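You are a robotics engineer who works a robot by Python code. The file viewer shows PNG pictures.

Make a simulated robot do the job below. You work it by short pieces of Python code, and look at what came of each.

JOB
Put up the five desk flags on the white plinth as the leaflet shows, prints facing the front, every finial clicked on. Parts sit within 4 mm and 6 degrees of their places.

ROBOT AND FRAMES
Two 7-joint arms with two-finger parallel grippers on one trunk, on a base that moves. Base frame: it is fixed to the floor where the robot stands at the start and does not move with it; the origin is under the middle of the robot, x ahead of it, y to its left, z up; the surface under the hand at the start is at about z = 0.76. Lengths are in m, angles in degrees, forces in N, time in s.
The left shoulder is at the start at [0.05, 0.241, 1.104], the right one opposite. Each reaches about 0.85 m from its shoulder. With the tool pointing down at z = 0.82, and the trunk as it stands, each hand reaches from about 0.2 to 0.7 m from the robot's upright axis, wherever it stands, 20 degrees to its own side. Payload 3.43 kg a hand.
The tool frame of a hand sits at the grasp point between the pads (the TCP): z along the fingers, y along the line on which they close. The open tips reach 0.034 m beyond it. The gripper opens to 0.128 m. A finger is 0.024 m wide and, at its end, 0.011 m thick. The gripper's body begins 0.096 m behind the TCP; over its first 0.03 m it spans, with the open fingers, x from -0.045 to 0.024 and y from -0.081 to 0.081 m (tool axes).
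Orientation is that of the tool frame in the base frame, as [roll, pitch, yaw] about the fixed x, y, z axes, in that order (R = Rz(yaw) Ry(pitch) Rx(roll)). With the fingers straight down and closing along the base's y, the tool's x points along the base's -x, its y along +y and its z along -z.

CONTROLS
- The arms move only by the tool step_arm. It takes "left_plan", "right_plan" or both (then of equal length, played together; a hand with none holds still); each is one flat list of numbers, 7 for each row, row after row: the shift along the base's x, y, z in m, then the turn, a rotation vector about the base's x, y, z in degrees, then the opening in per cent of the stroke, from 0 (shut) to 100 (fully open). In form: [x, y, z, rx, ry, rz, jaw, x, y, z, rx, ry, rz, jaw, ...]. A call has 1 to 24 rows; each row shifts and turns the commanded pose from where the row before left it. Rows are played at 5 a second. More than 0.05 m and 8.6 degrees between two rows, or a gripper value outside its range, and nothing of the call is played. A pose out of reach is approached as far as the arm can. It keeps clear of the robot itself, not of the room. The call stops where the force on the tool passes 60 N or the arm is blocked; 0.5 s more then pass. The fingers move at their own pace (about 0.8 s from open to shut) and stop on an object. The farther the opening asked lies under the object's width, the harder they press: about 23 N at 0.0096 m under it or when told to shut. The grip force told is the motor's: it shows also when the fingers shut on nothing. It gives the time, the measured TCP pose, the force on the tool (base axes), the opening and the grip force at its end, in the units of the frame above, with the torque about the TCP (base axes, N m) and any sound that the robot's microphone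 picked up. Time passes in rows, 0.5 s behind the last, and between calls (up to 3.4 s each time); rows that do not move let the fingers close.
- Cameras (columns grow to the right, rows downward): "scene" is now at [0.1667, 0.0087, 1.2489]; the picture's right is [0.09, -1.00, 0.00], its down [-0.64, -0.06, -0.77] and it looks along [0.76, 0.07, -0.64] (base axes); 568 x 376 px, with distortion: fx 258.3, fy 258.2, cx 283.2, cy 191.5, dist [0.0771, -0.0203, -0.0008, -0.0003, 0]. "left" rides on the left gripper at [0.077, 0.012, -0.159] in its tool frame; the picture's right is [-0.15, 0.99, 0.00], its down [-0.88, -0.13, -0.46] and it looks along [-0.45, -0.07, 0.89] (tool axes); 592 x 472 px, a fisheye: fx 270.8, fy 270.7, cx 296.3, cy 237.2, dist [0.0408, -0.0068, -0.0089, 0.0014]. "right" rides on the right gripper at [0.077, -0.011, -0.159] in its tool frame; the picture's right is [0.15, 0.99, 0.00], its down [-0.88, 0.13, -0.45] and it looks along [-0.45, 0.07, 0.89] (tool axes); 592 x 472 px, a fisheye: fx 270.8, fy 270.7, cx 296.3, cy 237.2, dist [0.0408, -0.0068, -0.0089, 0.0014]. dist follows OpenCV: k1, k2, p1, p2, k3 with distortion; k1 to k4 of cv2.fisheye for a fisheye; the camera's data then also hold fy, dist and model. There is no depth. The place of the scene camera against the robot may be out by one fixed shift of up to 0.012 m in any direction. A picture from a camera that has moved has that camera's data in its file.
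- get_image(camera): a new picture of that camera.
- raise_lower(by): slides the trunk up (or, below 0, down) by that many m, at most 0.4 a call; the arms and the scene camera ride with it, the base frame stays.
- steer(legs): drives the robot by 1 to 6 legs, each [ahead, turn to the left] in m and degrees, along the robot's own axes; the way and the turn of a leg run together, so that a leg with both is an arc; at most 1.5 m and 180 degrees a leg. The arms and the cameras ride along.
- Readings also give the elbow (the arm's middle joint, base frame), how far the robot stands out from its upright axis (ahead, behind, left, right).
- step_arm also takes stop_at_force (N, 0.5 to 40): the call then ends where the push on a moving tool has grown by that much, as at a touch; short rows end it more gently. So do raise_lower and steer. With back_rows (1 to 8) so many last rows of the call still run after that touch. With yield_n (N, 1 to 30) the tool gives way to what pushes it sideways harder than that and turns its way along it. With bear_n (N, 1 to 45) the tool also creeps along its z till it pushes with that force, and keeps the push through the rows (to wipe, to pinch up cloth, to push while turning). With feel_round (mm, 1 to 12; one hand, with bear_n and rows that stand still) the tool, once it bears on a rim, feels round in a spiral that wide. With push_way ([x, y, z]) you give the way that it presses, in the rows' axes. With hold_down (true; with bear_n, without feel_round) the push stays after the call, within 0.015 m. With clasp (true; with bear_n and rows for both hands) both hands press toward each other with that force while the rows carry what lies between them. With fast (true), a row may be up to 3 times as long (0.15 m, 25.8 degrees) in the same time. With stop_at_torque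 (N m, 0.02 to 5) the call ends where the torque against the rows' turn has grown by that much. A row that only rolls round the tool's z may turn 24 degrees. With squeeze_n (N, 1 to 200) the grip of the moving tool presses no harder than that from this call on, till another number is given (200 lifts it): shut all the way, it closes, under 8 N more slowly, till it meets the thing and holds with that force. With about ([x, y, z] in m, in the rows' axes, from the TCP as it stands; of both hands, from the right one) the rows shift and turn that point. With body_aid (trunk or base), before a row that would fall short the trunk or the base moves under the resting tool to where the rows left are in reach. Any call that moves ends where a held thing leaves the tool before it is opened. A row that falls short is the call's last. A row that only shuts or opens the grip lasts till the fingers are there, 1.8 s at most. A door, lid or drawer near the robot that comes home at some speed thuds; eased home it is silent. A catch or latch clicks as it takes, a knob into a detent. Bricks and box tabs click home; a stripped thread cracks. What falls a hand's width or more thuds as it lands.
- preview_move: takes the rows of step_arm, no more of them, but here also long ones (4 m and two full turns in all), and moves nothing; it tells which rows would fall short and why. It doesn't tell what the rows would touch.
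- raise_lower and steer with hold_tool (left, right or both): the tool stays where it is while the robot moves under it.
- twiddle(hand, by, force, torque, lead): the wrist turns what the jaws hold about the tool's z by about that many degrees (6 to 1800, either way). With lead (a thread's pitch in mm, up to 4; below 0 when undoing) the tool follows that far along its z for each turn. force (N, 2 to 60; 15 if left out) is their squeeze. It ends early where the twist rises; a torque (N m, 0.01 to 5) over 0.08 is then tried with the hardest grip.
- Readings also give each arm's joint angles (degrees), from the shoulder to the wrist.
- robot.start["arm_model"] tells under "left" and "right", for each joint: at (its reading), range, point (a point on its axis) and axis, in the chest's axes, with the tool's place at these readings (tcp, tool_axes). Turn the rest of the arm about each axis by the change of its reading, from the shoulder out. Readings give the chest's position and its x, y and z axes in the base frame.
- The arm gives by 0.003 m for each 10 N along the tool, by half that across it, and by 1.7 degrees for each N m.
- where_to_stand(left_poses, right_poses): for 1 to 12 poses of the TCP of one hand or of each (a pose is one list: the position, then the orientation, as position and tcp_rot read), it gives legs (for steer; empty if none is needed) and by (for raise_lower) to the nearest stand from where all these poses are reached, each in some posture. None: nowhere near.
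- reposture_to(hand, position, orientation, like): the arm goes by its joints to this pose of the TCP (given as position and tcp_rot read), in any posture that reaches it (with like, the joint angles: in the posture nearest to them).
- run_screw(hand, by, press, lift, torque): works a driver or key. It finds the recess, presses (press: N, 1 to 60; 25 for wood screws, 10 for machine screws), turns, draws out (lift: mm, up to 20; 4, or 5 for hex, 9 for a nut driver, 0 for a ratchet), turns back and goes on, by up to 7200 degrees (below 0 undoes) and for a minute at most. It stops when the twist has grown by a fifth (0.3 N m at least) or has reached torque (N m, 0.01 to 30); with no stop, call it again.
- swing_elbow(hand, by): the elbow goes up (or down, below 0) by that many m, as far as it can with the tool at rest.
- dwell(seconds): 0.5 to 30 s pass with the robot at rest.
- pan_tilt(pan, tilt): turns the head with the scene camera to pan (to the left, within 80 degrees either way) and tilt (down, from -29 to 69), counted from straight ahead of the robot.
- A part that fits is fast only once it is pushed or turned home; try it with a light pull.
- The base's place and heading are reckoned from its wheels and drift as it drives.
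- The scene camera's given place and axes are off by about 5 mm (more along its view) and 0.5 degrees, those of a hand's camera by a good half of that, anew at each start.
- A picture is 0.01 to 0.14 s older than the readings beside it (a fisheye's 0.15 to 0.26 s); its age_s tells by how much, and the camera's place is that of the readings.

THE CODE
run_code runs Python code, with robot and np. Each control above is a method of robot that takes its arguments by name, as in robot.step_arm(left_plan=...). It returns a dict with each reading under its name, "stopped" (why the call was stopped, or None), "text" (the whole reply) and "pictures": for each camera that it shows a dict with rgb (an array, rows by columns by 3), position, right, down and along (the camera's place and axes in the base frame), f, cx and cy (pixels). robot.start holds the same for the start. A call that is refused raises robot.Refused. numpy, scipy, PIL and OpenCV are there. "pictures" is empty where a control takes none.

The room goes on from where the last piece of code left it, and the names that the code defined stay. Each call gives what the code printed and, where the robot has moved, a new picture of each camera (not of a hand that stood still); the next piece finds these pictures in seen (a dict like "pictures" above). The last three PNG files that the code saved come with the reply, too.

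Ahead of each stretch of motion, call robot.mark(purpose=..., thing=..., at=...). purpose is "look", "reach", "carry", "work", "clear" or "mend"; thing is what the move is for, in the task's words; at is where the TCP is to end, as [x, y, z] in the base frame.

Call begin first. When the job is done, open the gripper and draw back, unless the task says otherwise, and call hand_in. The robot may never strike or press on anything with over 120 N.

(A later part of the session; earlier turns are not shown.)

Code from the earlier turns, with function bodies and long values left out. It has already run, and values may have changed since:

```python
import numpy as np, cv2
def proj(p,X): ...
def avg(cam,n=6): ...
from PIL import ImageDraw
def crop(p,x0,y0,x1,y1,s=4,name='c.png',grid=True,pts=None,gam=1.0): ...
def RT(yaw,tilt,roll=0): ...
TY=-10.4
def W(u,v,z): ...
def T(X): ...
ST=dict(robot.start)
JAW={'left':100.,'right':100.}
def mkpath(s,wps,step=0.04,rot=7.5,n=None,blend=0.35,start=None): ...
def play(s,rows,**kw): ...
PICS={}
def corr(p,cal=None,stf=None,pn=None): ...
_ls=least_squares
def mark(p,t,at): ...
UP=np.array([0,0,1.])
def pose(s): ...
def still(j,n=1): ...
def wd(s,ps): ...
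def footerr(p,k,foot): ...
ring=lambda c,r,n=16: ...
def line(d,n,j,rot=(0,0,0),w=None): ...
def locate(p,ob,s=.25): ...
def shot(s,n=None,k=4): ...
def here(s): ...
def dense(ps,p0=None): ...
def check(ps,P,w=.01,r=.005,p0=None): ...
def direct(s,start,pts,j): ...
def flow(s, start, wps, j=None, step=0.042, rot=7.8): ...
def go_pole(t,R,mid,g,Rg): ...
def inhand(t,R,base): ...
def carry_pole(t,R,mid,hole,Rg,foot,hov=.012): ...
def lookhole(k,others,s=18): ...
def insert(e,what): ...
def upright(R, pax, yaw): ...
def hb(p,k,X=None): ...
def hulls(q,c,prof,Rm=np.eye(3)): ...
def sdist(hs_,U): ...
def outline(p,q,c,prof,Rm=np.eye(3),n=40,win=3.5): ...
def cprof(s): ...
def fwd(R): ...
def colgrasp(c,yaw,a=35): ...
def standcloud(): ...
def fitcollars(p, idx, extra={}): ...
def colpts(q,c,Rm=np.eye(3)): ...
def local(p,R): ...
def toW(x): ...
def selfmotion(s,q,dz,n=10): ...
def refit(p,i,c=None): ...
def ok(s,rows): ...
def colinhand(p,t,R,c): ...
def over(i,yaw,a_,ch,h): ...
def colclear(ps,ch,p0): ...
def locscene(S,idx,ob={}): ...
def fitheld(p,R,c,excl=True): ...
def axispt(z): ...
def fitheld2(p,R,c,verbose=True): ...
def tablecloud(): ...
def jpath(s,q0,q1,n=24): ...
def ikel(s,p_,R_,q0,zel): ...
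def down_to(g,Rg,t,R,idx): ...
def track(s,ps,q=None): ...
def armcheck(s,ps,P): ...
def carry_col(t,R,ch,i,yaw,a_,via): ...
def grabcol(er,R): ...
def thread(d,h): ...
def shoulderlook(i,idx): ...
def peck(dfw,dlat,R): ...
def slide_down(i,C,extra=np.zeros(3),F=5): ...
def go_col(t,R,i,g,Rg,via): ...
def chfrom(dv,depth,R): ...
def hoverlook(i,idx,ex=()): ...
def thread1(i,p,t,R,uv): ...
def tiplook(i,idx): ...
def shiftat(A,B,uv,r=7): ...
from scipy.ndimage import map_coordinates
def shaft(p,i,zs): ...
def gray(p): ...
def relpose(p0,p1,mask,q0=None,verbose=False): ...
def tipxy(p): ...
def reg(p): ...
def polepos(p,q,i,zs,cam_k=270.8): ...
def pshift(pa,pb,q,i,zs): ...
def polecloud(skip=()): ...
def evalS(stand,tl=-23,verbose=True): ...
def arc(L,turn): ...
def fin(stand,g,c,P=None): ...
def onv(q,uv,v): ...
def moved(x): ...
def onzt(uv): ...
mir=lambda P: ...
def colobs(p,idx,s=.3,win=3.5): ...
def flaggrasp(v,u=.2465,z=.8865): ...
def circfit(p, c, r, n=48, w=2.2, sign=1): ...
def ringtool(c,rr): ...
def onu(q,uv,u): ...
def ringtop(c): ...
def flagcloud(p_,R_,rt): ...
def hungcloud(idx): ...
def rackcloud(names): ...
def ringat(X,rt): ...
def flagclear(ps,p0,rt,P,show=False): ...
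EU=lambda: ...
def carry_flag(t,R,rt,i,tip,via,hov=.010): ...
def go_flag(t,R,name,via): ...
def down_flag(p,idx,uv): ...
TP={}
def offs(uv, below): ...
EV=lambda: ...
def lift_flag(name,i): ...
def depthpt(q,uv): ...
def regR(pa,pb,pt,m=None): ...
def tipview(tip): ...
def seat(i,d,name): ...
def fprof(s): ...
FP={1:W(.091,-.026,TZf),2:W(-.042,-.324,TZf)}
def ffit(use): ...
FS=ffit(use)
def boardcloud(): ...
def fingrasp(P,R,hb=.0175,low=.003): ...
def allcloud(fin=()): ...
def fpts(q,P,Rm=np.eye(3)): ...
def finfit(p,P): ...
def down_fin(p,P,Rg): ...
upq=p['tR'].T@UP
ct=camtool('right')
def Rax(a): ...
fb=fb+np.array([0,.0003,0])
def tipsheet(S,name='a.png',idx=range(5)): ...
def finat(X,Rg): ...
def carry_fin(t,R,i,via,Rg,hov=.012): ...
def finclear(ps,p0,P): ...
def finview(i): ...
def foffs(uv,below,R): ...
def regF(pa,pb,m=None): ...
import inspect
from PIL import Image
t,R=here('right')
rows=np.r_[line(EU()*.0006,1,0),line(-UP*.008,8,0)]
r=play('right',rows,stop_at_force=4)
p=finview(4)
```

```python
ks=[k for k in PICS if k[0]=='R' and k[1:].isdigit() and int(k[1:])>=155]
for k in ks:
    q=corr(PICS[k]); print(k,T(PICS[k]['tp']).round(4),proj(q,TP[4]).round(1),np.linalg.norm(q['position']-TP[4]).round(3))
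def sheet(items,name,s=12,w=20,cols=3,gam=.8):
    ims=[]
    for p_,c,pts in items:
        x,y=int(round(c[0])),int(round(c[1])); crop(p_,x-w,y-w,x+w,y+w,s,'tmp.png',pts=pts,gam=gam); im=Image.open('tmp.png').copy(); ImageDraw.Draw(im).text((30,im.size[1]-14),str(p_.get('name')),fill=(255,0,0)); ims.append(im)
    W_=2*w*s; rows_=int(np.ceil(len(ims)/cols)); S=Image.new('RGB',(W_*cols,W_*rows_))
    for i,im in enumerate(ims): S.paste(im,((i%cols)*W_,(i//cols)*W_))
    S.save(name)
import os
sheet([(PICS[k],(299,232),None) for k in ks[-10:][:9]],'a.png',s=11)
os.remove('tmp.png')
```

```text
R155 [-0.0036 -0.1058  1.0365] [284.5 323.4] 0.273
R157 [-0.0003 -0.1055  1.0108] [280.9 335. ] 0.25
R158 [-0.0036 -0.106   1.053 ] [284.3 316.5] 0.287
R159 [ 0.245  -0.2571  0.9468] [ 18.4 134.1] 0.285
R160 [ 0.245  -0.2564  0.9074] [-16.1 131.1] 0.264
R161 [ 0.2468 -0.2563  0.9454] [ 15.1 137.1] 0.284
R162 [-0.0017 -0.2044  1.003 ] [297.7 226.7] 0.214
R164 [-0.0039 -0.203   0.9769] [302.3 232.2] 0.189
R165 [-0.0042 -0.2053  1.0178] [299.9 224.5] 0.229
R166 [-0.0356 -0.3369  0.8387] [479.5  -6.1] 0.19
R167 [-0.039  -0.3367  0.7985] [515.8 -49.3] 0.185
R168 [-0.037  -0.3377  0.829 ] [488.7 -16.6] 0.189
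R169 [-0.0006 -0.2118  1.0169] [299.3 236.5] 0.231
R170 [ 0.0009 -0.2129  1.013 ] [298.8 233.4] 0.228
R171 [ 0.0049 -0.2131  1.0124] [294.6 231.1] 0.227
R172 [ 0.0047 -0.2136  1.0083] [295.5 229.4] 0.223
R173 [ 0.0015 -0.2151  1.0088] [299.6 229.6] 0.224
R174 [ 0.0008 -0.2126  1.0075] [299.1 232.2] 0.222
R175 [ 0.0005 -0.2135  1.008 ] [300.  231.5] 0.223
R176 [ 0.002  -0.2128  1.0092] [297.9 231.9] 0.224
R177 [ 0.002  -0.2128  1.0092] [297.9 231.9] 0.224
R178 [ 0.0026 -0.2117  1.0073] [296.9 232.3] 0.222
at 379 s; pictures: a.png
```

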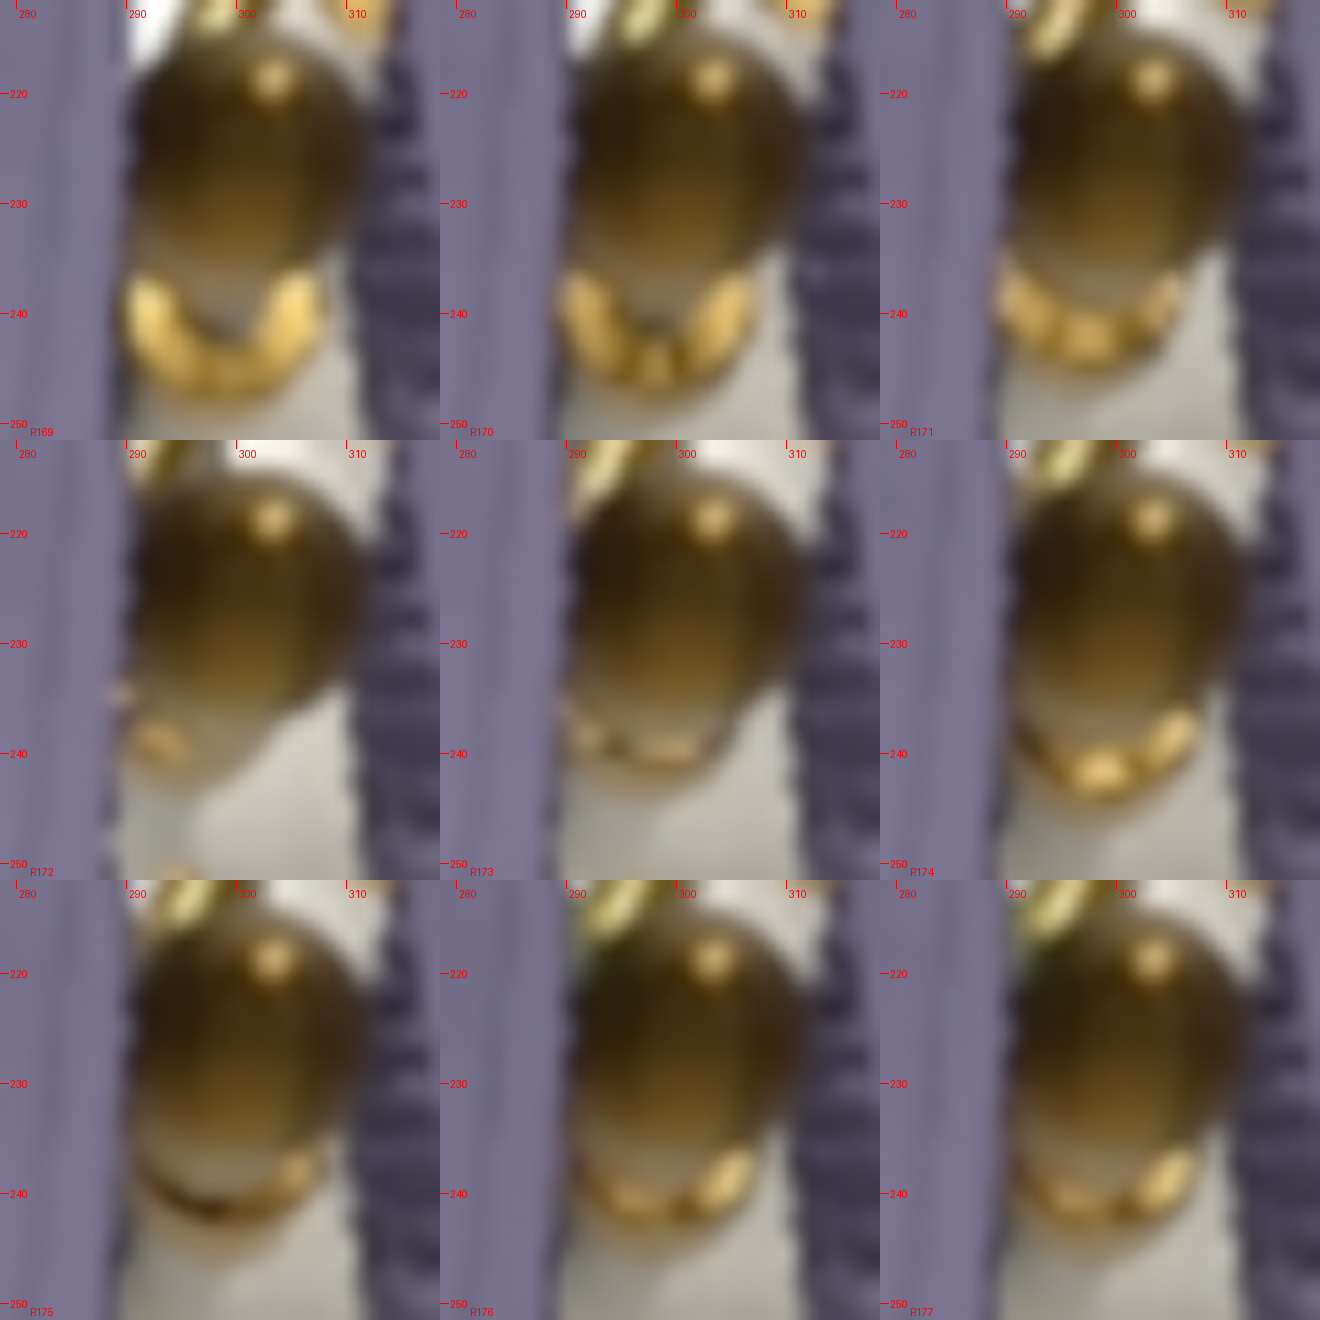

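```python
it=[]
for k in ['R162','R164','R165']:
    it.append((PICS[k],proj(corr(PICS[k]),TP[4]),None))
for k in ['R167','R168']:
    it.append((PICS[k],(299,230),None))
it.append((PICS['R178'],proj(corr(PICS['R178']),TP[3]),None))
sheet(it,'a.png',s=11)
os.remove('tmp.png')
print(FS, ct['position'], proj(ct,[fb,fb+upq*.012,fb+upq*.0175,fb+upq*.035]))
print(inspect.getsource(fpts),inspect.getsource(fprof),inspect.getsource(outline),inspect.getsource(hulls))
```

```text
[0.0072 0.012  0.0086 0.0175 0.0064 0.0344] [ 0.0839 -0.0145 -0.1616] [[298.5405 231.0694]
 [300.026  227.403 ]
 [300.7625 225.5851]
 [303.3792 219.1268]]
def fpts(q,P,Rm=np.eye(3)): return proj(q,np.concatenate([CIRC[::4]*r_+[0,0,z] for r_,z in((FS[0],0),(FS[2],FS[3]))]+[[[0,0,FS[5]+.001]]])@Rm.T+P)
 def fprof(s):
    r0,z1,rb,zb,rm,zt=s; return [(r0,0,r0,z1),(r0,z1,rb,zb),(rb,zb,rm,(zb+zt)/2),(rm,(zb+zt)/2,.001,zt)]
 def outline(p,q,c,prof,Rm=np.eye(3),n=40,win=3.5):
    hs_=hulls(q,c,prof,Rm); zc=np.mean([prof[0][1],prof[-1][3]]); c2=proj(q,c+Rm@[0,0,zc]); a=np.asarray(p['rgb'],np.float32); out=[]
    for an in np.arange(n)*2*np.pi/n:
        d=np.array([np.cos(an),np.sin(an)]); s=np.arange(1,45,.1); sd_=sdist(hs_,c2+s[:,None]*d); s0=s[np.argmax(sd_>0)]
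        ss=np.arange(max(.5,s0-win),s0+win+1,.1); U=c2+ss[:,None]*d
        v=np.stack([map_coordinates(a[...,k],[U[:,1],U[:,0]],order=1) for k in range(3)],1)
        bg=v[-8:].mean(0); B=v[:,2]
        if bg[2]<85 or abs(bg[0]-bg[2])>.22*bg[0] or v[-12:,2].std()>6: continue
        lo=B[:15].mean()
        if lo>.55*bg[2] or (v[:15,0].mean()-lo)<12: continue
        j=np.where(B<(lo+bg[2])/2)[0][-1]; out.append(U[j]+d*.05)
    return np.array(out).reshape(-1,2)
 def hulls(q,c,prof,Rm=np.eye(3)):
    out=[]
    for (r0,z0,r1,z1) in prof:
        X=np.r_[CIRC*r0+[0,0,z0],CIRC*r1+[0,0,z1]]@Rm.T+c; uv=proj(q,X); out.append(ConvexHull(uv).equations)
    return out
at 379 s; pictures: a.png
```

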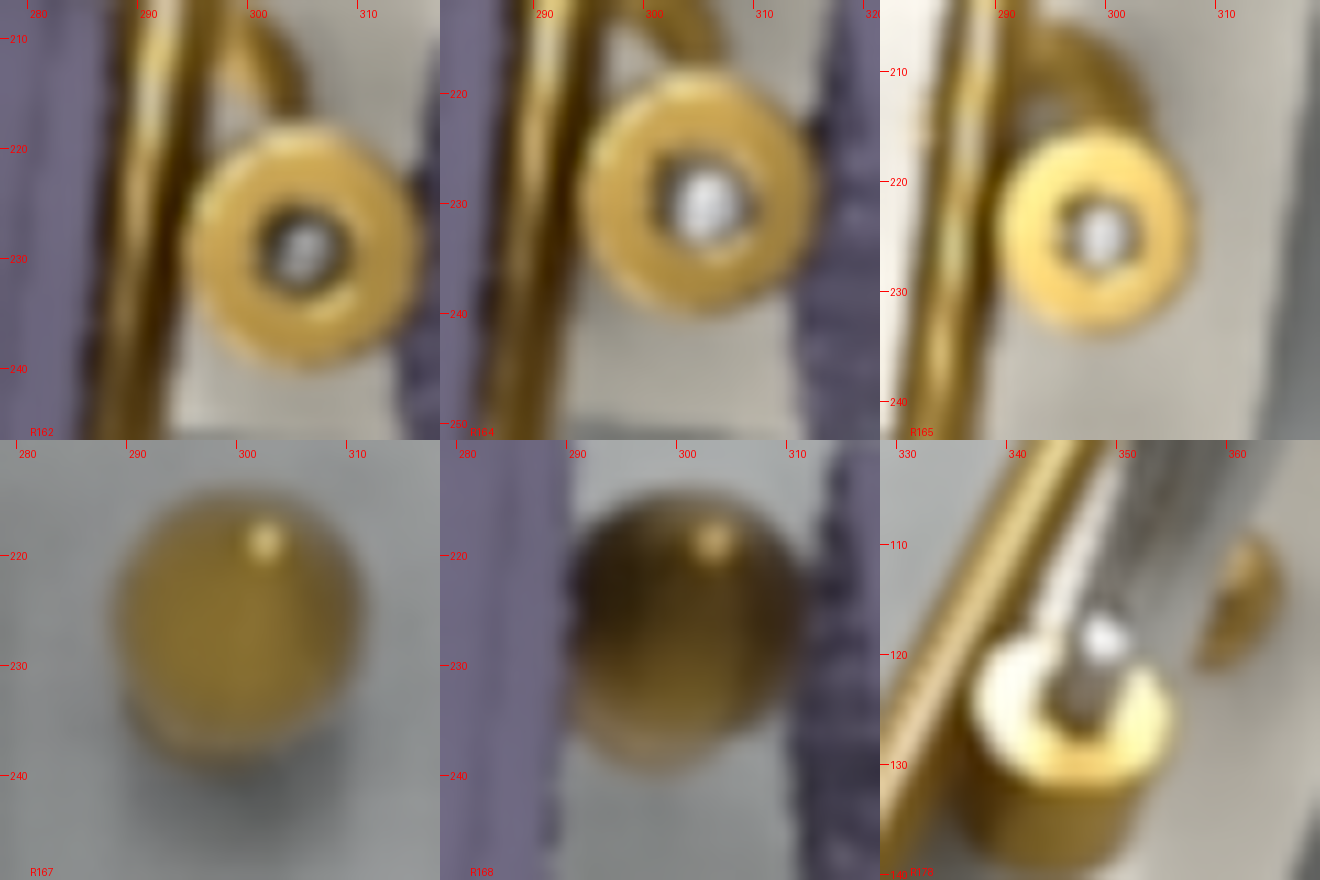

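```python
def edges(p,c,angs,r0,r1):
    a=np.asarray(p['rgb'],np.float32); out=[]
    for an in np.radians(angs):
        d=np.array([np.cos(an),np.sin(an)]); ss=np.arange(r0,r1,.1); U=np.array(c)+ss[:,None]*d
        B=map_coordinates(a[...,2],[U[:,1],U[:,0]],order=3,prefilter=True); g=np.gradient(B); 
        from scipy.ndimage import gaussian_filter1d
        g=gaussian_filter1d(g,4); j=np.argmax(g); out.append(np.r_[U[j],g[j]*10])
    return np.array(out)
E={}
E['R168']=np.r_[edges(PICS['R168'],(298.5,231),np.arange(45,131,7),6,12),edges(PICS['R168'],(300.8,225.5),np.arange(235,320,7),8,14)]
E['R167']=np.r_[edges(PICS['R167'],(299.5,226),np.arange(150,390,10),8,15)]
for k in ['R174','R176','R177','R178','R173','R172']:
    E[k]=edges(PICS[k],(297,235),np.arange(10,131,7),4,14)
E['R169']=edges(PICS['R169'],(298.5,239),np.arange(0,131,7),7,14)
sheet([(PICS[k],(299,232),E[k][:,:2]) for k in ['R167','R168','R169','R174','R177','R178']],'a.png',s=11); os.remove('tmp.png')
Rf=Rax(upq)
print(sdist(hulls(ct,fb,fprof(FS),Rf),E['R168'][:,:2]).round(2))
print(sdist(hulls(ct,fb-[0,.0003,0],fprof(FS),Rf),E['R167'][:,:2]).round(2))
```

```text
[-0.36 -0.36 -0.11  0.02  0.12  0.29  0.4   0.43  0.46  0.44  0.38  0.47  0.46  0.47  0.5   0.62  0.69  0.42  0.29  0.19  0.32  0.38  0.17  0.14  0.26  0.31]
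[-0.12  0.12  0.41  0.48  0.35  0.16  0.07  0.07  0.28  0.39  0.51  0.76  0.27  0.03  0.29  0.25  0.2   0.47  0.63  0.51  0.26  0.04 -0.02  0.07]
at 379 s; pictures: a.png
```

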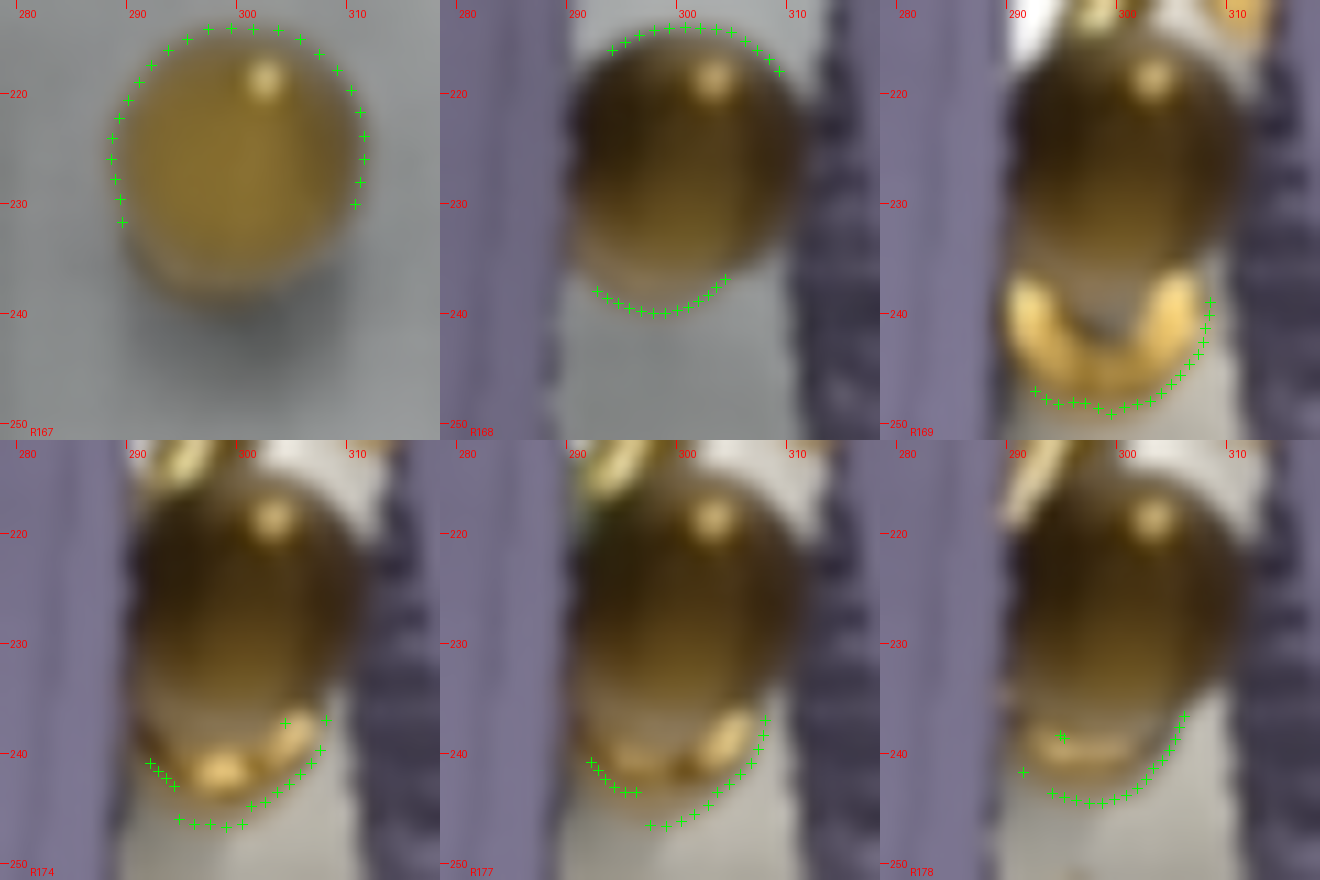

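```python
def ringoff(p,U,h,lean=(0,0),r=.008,show=True):
    # offset (u,v in mm) of the pin top from the finial's axis; h: foot above pin top
    R=p['tR']; ax=R.T@(UP+EU()*lean[0]+EV()*lean[1]); ax/=np.linalg.norm(ax); Rm=Rax(ax)
    def hs(x): return hulls(ct,fb-upq*h+R.T@(EU()*x[0]+EV()*x[1])*.001,[(r,-.0231,r,-.011)],Rm)+hulls(ct,fb,fprof(FS),Rax(upq))
    s=_ls(lambda x:sdist(hs(x),U)-.3,[0.,0.],loss='cauchy',f_scale=.3); print(p['name'],'pin - foot (u,v) mm',s.x.round(2),s.fun.round(1).tolist()); return s.x
for k,h,sl in [('R169',.0126,slice(0,16)),('R174',0,slice(0,15)),('R176',.0012,slice(0,14)),('R177',.0012,slice(0,14)),('R178',0,slice(0,14)),('R173',.001,slice(2,14)),('R172',0,slice(4,16))]:
    x=ringoff(PICS[k],E[k][sl,:2],h,(-.018,-.008)); g=regF(PICS['R169'],PICS[k]) if k!='R169' else np.zeros(3); print('   reg',g,'=> target',(g[:2]+x).round(2))
```

```text
R169 pin - foot (u,v) mm [3.13 1.51] [-0.5, -0.3, -0.1, 0.3, 0.3, 0.1, -0.0, -0.1, 0.0, 0.2, -0.0, -0.0, 0.5, -0.1, -0.3, -0.0]
   reg [0. 0. 0.] => target [3.13 1.51]
R174 pin - foot (u,v) mm [1.18 0.21] [0.1, -3.4, 0.5, 0.4, -0.1, -0.5, -0.8, -0.7, -1.1, 0.2, 0.2, -0.1, 0.1, -0.0, -2.5]
   reg [  1.54  -0.3  -10.41] => target [ 2.72 -0.09]
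R176 pin - foot (u,v) mm [1.17 0.74] [-0.1, 0.2, 0.3, 0.3, -0.1, -0.5, -0.7, -0.2, -0.1, 0.1, 0.4, 0.3, -2.5, -2.3]
   reg [  2.03  -0.08 -11.36] => target [3.2  0.66]
R177 pin - foot (u,v) mm [1.17 0.67] [-0.0, 0.2, 0.3, 0.3, -0.1, -0.5, -0.7, -0.3, -0.2, 0.1, 0.3, 0.2, -2.6, -2.2]
   reg [  2.05  -0.07 -11.37] => target [3.22 0.6 ]
R178 pin - foot (u,v) mm [-0.68  1.41] [-0.0, -0.0, 0.1, -0.0, -0.1, -0.3, -0.1, 0.1, 0.3, 0.1, 0.2, 0.1, -0.3, -0.4]
   reg [  3.79  -0.62 -12.52] => target [3.11 0.79]
R173 pin - foot (u,v) mm [-0.56  1.89] [0.2, 0.1, -0.1, -0.0, -0.1, -0.2, -0.1, 0.2, 0.3, 0.1, -0.0, -0.1]
   reg [  3.66  -1.8  -10.28] => target [3.1  0.09]
R172 pin - foot (u,v) mm [-2.45  1.49] [0.1, -0.0, -0.0, -0.1, -0.1, -0.0, 0.1, 0.1, 0.1, 0.2, -0.0, -0.3]
   reg [  5.79  -1.88 -12.77] => target [ 3.34 -0.39]
at 379 s; pictures: none, as the robot has not moved
```

```python
d=EU()*-.0007+EV()*.0014
rows=np.r_[line(UP*.004+d,1,0),line(-UP*.012,12,0)]
ok('right',rows); r=play('right',rows,stop_at_force=4)
p=finview(4); print(regF(PICS['R169'],p))
e=edges(p,(297,235),np.arange(10,131,7),4,14); ringoff(p,e[:14,:2],0,(-.018,-.008))
```

```text
right stop: None T [ 0.0027 -0.2112  0.9979] rpy [-179.7, -40.2, 96.5] F [0.5, -1.1, 1.6] M [0.01, -0.01, 0.0] w 0.017 23.4 q [99.4, 78.2, -100.1, 119.3, -50.9, 73.1, -71.6] el [-0.185 -0.549  1.19 ] cz 1.1768
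   > right joints allow a turn about the tool's z of: [250.0, -100.0]
foot [-0.0024 -0.1954  0.9609] tip [-0.0032 -0.1977  0.9705] h -0.0096 expected tip, ring px [[299.7, 228.2], [298.4, 231.5]] by pose [297.4 230.5]
[  3.59   1.58 -20.42]
R179 pin - foot (u,v) mm [-0.79  0.7 ] [0.1, 0.1, 0.1, -0.1, -0.2, -0.5, -0.0, 0.1, 0.0, -0.0, 0.1, 0.0, -0.0, -3.2]
at 382 s; pictures: scene, right, a.png, b.png
```

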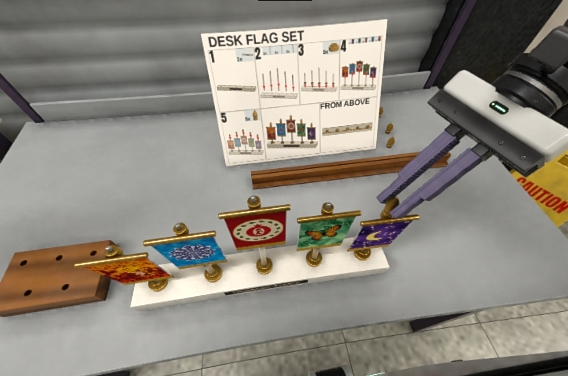

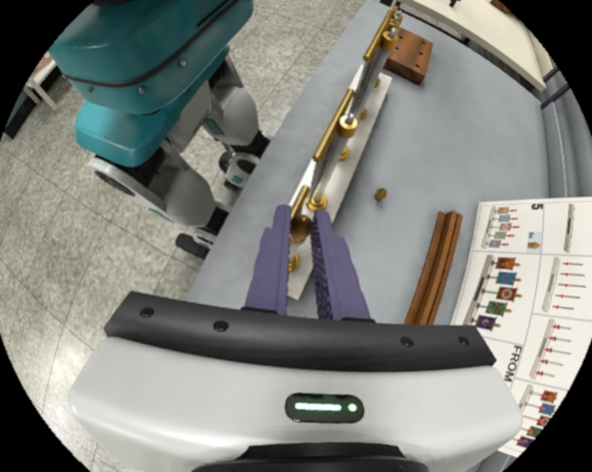

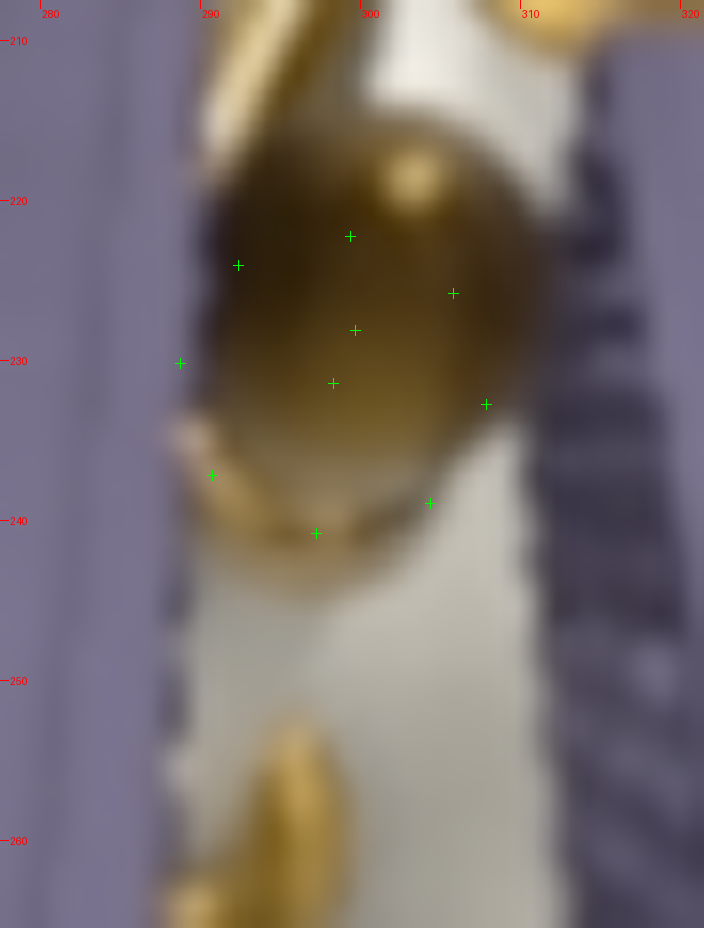

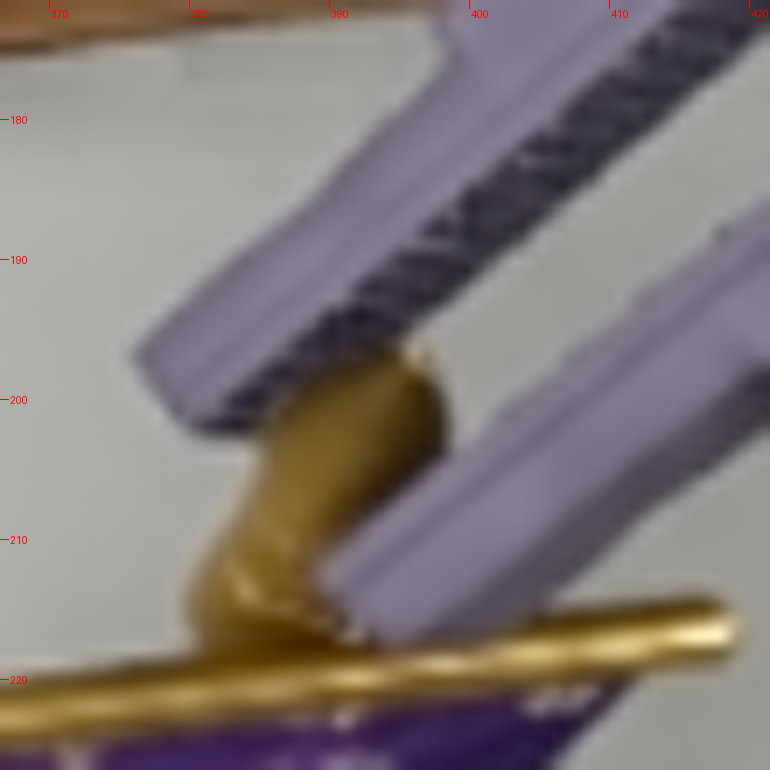

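```python
t,R=here('right')
mark('work','press the finial home on the purple flag\'s pole',t+EU()*.002-UP*.003)
rows=np.r_[line(EU()*.002-UP*.001,1,0),line(-UP*.010,10,0)]
ok('right',rows); r=play('right',rows,stop_at_force=18); print([l for l in r['text'].split('\n') if 'sound' in l.lower() or 'click' in l.lower() or 'heard' in l.lower()], list(r.keys()))
p=finview(4); print(regF(PICS['R169'],p))
```

```text
right stop: None T [ 0.0054 -0.2104  0.9967] rpy [179.7, -40.9, 97.0] F [0.2, 0.1, 19.6] M [0.35, 0.02, 0.01] w 0.0171 23.0 q [98.5, 78.2, -100.0, 118.6, -50.5, 72.5, -72.9] el [-0.182 -0.544  1.186] cz 1.1782
   > right joints allow a turn about the tool's z of: [250.0, -100.0]
   > heard: snap
['heard: snap'] ['stopped', 'text', 't', 'left_position', 'left_tcp_rot', 'left_ft_force', 'left_ft_torque', 'left_grip_width', 'left_finger_force', 'left_joint angles', 'left_elbow', 'right_position', 'right_tcp_rot', 'right_ft_force', 'right_ft_torque', 'right_grip_width', 'right_finger_force', 'right_joint angles', 'right_elbow', "right joints allow a turn about the tool's z of", 'trunk travel left (down, up)', 'robot x, y, heading', 'stands out', 'chest position', 'chest axes', 'head pan, tilt', 'heard', 'pictures']
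foot [ 0.0001 -0.1941  0.959 ] tip [-0.0032 -0.1977  0.9705] h -0.0115 expected tip, ring px [[300.0, 227.6], [298.6, 230.9]] by pose [295.  229.7]
[  6.2    2.07 -22.18]
at 385 s; pictures: scene, a.png, b.png
```

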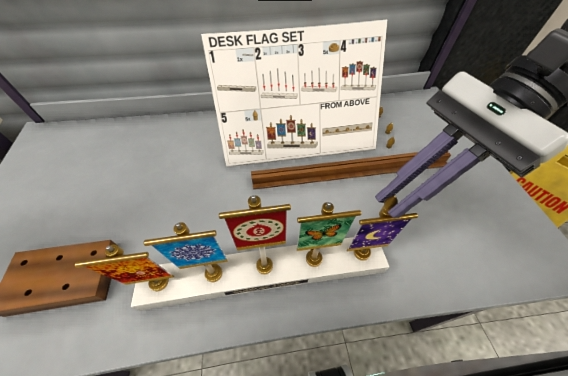

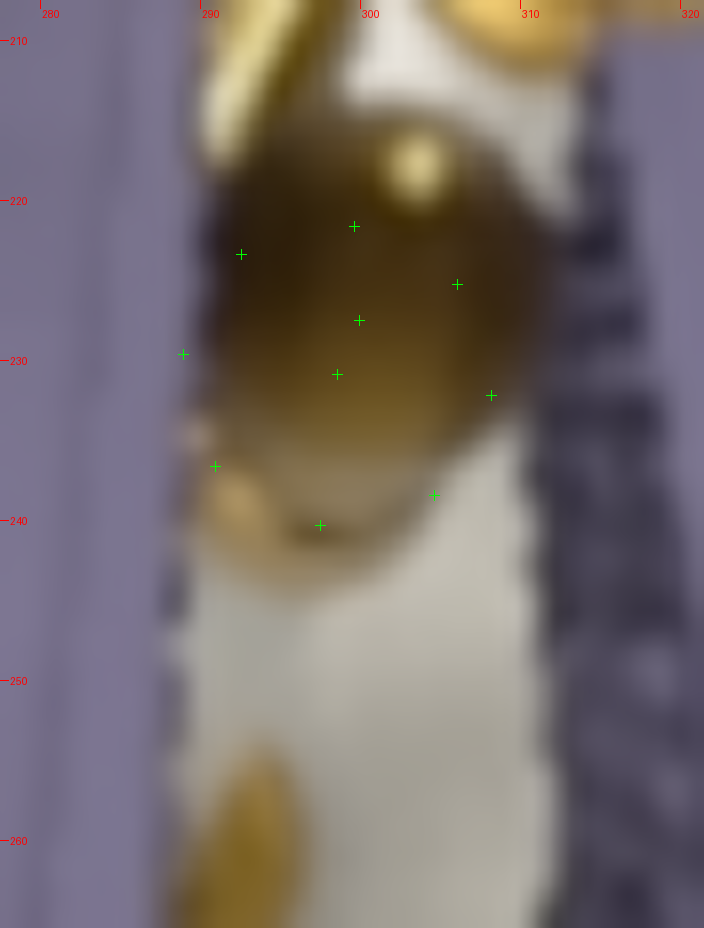

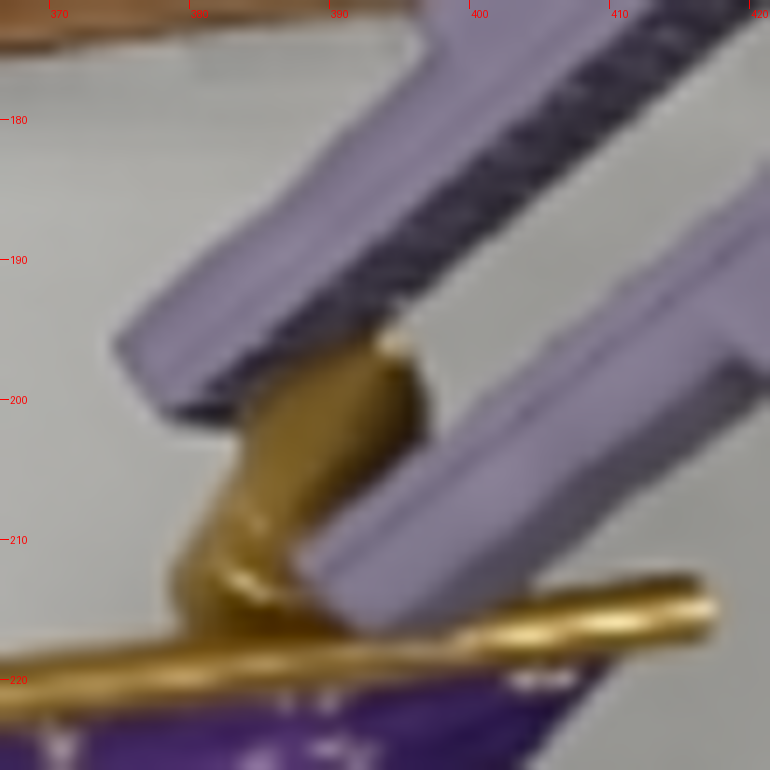

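```python
t,R=here('right')
mark('work','light pull on the finial of the purple flag',t+UP*.002)
rows=np.r_[line(UP*.0135,3,0,w=[6,4.5,3]),still(0,2)]
ok('right',rows); r=play('right',rows); print(r.get('heard'))
p=finview(4); print(regF(PICS['R169'],p))
```

```text
right stop: None T [ 0.0041 -0.2103  1.0021] rpy [-179.9, -40.1, 96.7] F [-0.2, -0.3, -0.8] M [0.02, -0.08, 0.0] w 0.017 22.9 q [99.2, 78.1, -99.2, 119.1, -50.8, 73.6, -71.3] el [-0.184 -0.544  1.187] cz 1.1778
   > right joints allow a turn about the tool's z of: [250.0, -100.0]
None
foot [-0.0009 -0.1948  0.964 ] tip [-0.0032 -0.1977  0.9705] h -0.0065 expected tip, ring px [[299.3, 229.1], [298.0, 232.3]] by pose [295.5 230.7]
[  4.7    0.99 -17.34]
at 386 s; pictures: scene, right, a.png, b.png
```

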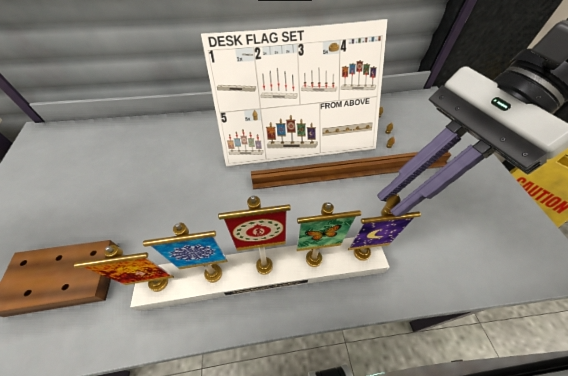

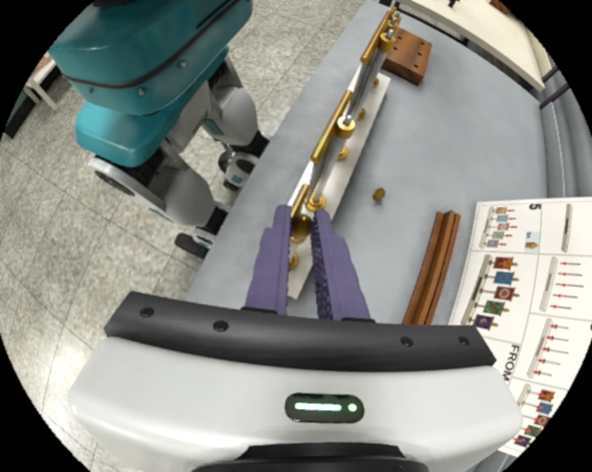

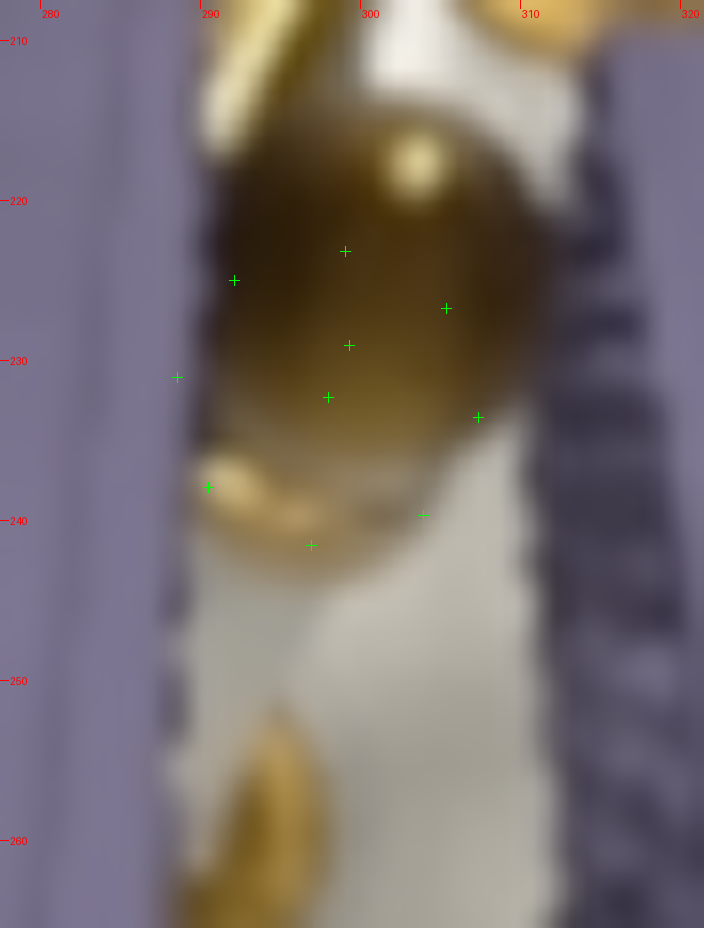

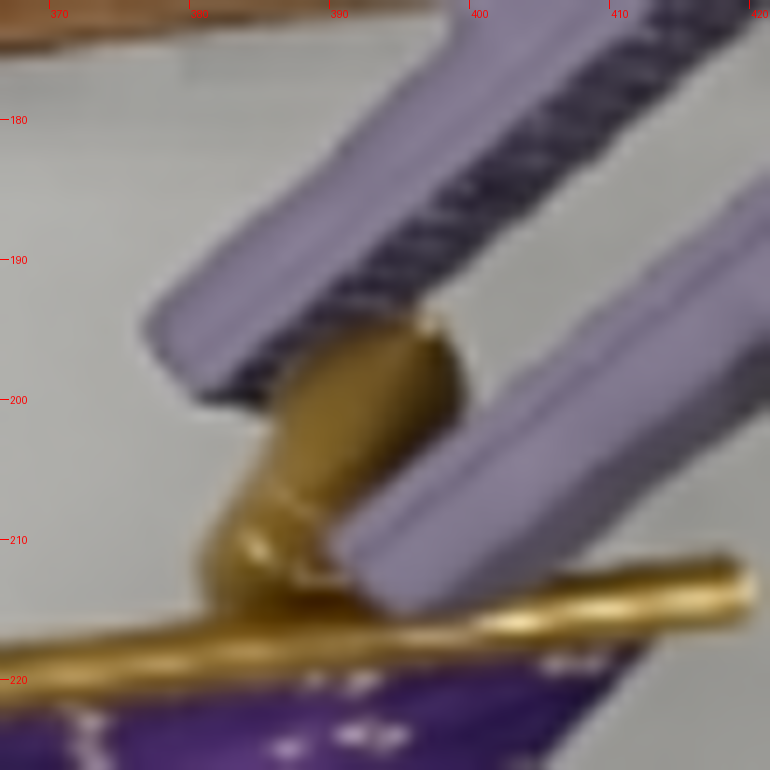

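```python
t,R=here('right')
mark('work','set the purple flag\'s pole back down after the light pull',t-UP*.004)
rows=line(EU()*.0008-UP*.007,5,0)
ok('right',rows); r=play('right',rows,stop_at_force=2.5); print(r.get('heard'))
p=shot('right',k=6); print(regF(PICS['R169'],p))
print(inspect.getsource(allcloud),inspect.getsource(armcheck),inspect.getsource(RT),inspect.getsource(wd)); print({k:T(v) for k,v in FP.items()} if isinstance(FP,dict) else [T(v) for v in FP])
```

```text
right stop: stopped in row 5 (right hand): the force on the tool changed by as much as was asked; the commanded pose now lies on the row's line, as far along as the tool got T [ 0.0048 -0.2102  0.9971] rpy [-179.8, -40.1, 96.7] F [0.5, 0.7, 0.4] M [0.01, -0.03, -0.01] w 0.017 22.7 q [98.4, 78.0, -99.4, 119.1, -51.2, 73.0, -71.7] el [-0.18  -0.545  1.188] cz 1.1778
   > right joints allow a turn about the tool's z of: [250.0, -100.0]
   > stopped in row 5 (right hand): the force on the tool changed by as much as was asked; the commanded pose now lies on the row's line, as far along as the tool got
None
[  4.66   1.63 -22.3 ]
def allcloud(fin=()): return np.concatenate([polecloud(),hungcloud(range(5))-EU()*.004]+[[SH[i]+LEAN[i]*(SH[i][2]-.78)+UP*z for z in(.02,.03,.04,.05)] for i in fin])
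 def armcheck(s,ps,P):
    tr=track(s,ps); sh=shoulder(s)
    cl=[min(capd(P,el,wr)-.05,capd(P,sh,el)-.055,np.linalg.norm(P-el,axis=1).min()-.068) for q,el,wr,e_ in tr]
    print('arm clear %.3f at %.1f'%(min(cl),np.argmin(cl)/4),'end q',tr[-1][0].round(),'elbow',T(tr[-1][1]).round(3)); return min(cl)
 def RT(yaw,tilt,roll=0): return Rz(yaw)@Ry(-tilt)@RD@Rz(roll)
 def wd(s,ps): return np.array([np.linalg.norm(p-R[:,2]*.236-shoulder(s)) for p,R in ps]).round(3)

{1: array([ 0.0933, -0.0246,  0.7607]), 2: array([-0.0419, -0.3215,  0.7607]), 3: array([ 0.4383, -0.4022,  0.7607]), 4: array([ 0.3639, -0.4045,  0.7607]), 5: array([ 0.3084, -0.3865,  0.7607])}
at 387 s; pictures: scene, right
```

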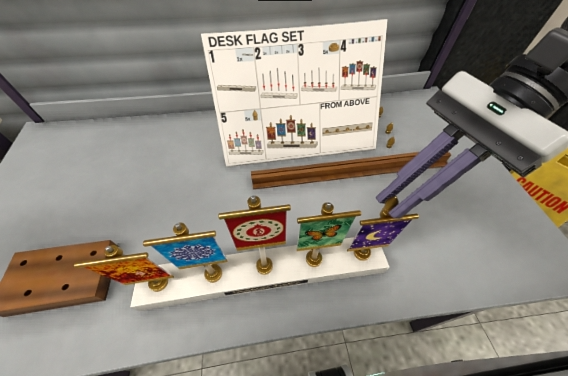

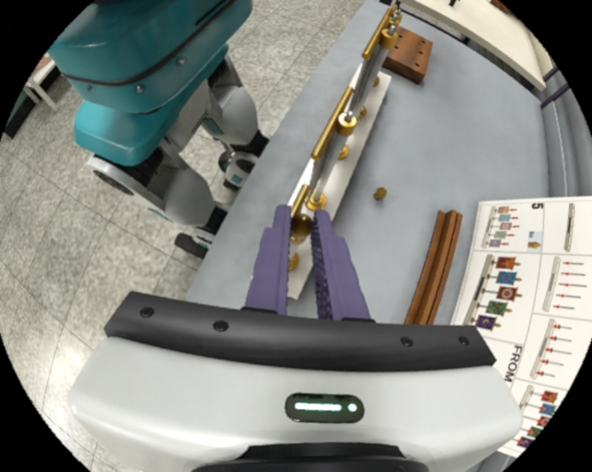

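```python
t,R=here('right'); P1=W(*FP[1]); CL=allcloud(fin=(4,))
for yaw,tilt in [(-65,-40),(-72,-40),(-80,-40),(-65,-35),(-72,-35),(-80,-35),(-90,-35)]:
    Rg=RT(TY+yaw,tilt); g,zg=fingrasp(P1,Rg)
    JAW['right']=32
    rows,ps=mkpath('right',[(t+UP*.05,R,32,.012),(W(.125,-.19,1.05),Rg),(g+UP*.12+EU()*.02,Rg),(g+UP*.04,Rg)],start=(t,R))
    print(yaw,tilt,end=' '); check(ps[2:]+[(g,Rg)],CL,w=.021,p0=ps[1]); print('   ',wd('right',[(g,Rg)]),end=' '); armcheck('right',ps+[(g,Rg)],CL)
```

```text
-65 -40 hand clear 0.142 at 0.0, finger clear 0.013 at 0.0, rows 22
    [1.004] arm clear 0.058 at 23.8 end q [  79.   -3.  -92.    4.  -40.   77. -108.] elbow [ 0.027 -0.204  1.118]
-72 -40 hand clear 0.141 at 0.0, finger clear 0.013 at 0.0, rows 22
    [0.985] arm clear 0.057 at 23.8 end q [  79.   -4.  -91.    2.  -40.   78. -104.] elbow [ 0.027 -0.199  1.118]
-80 -40 hand clear 0.141 at 0.0, finger clear 0.013 at 0.0, rows 22
    [0.962] arm clear 0.058 at 23.8 end q [ 78.   4. -91.  17. -41.  67. -94.] elbow [ 0.029 -0.239  1.111]
-65 -35 hand clear 0.142 at 0.0, finger clear 0.013 at 0.0, rows 22
    [0.996] arm clear 0.062 at 23.8 end q [  80.   -4.  -92.    3.  -44.   79. -108.] elbow [ 0.027 -0.195  1.124]
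-72 -35 hand clear 0.142 at 0.0, finger clear 0.013 at 0.0, rows 22
    [0.979] arm clear 0.065 at 23.8 end q [ 80.   3. -92.  17. -45.  71. -98.] elbow [ 0.031 -0.233  1.121]
-80 -35 hand clear 0.141 at 0.0, finger clear 0.013 at 0.0, rows 22
    [0.958] arm clear 0.051 at 23.8 end q [ 78.  -4. -91.   3. -44.  71. -97.] elbow [ 0.025 -0.196  1.113]
-90 -35 hand clear 0.136 at 2.8, finger clear 0.012 at 0.0, rows 22
    [0.933] arm clear 0.050 at 23.8 end q [ 77.   2. -90.  17. -48.  62. -84.] elbow [ 0.028 -0.231  1.106]
at 387 s; pictures: none, as the robot has not moved
```

```python
P1=FP[1].copy()
for yaw,tilt in [(-55,-40),(-65,-40),(-72,-40),(-80,-40),(-65,-35),(-72,-35),(-80,-35)]:
    Rg=RT(TY+yaw,tilt); g,zg=fingrasp(P1,Rg)
    JAW['right']=32
    rows,ps=mkpath('right',[(t+UP*.05,R,32,.012),(W(.125,-.19,1.05),Rg),(g+UP*.12+EU()*.02,Rg),(g+UP*.04,Rg)],start=(t,R))
    print(yaw,tilt,end=' '); check(ps[2:]+[(g,Rg)],CL,w=.021,p0=ps[1]); print('   ',wd('right',[(g,Rg)]),end=' '); armcheck('right',ps+[(g,Rg)],CL)
```

```text
-55 -40 hand clear 0.062 at 11.8, finger clear 0.013 at 0.0, rows 12
    [0.512] arm clear 0.077 at 13.8 end q [  75.   28. -103.   74.  -54.   62.  -93.] elbow [ 0.003 -0.365  1.098]
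-65 -40 hand clear 0.044 at 11.8, finger clear 0.013 at 0.0, rows 12
    [0.487] arm clear 0.073 at 13.8 end q [  75.   33. -104.   82.  -56.   53.  -83.] elbow [-0.008 -0.39   1.102]
-72 -40 hand clear 0.033 at 11.8, finger clear 0.013 at 0.0, rows 12
    [0.469] arm clear 0.066 at 13.8 end q [  75.   36. -106.   87.  -59.   46.  -75.] elbow [-0.015 -0.405  1.106]
-80 -40 hand clear 0.021 at 11.8, finger clear 0.012 at 0.0, rows 12
    [0.448] arm clear 0.054 at 13.8 end q [  76.   38. -108.   93.  -64.   38.  -64.] elbow [-0.022 -0.418  1.11 ]
-65 -35 hand clear 0.038 at 11.8, finger clear 0.013 at 0.0, rows 12
    [0.477] arm clear 0.068 at 13.8 end q [  77.   32. -106.   85.  -62.   52.  -76.] elbow [-0.003 -0.385  1.112]
-72 -35 hand clear 0.029 at 11.8, finger clear 0.013 at 0.0, rows 12
    [0.461] arm clear 0.061 at 13.8 end q [  78.   34. -107.   90.  -66.   46.  -67.] elbow [-0.008 -0.397  1.116]
-80 -35 hand clear 0.021 at 11.8, finger clear 0.012 at 0.0, rows 12
    [0.442] arm clear 0.050 at 13.8 end q [  79.   36. -109.   95.  -71.   40.  -55.] elbow [-0.014 -0.409  1.121]
at 387 s; pictures: none, as the robot has not moved
```

```python
Rg=RT(TY-65,-40); g,zg=fingrasp(P1,Rg)
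mark('clear','finial on the purple flag\'s pole',t+UP*.05)
JAW['right']=32
rows,ps=mkpath('right',[(t+UP*.055,R,32,.012),(W(.125,-.18,1.05),Rg),(g+UP*.12+EU()*.02,Rg),(g+UP*.04,Rg)],start=(t,R))
ok('right',rows)
a=np.r_[still(32),rows[:2]]; print(rows[:3].round(3))
r=play('right',a)
if not r['stopped']:
    mark('reach','second finial',g); r=play('right',rows[2:])
p=shot('right',k=8); P1=finfit(p,P1)
S=avg('scene',10); crop(S,60,180,430,300,3,'b.png')
```

```text
[[ 0.     0.     0.019  0.     0.     0.    32.   ]
 [ 0.003  0.     0.033 -0.004 -0.005  0.192 32.   ]
 [ 0.038  0.002  0.002 -0.048 -0.059  2.066 32.   ]]
right stop: None T [ 0.007  -0.2108  1.0515] rpy [-179.9, -40.0, 96.7] F [0.3, 0.1, 0.2] M [0.03, -0.02, -0.02] w 0.0412 0.0 q [102.9, 76.9, -94.0, 117.6, -47.0, 79.4, -66.6] el [-0.178 -0.543  1.195] cz 1.1778
   > right joints allow a turn about the tool's z of: [240.0, -110.0]
right stop: None T [ 0.0999 -0.0398  0.8361] rpy [179.8, -40.0, 103.7] F [0.8, -0.9, 0.1] M [0.03, 0.03, 0.04] w 0.0412 0.0 q [79.3, 34.7, -103.8, 86.3, -55.8, 54.6, -79.5] el [-0.01  -0.399  1.126] cz 1.1781
   > right joints allow a turn about the tool's z of: [280.0, -100.0]
finial [ 0.0929 -0.0241  0.7607] 49 0.17 0.27
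at 392 s; pictures: scene, right, a.png, b.png
```

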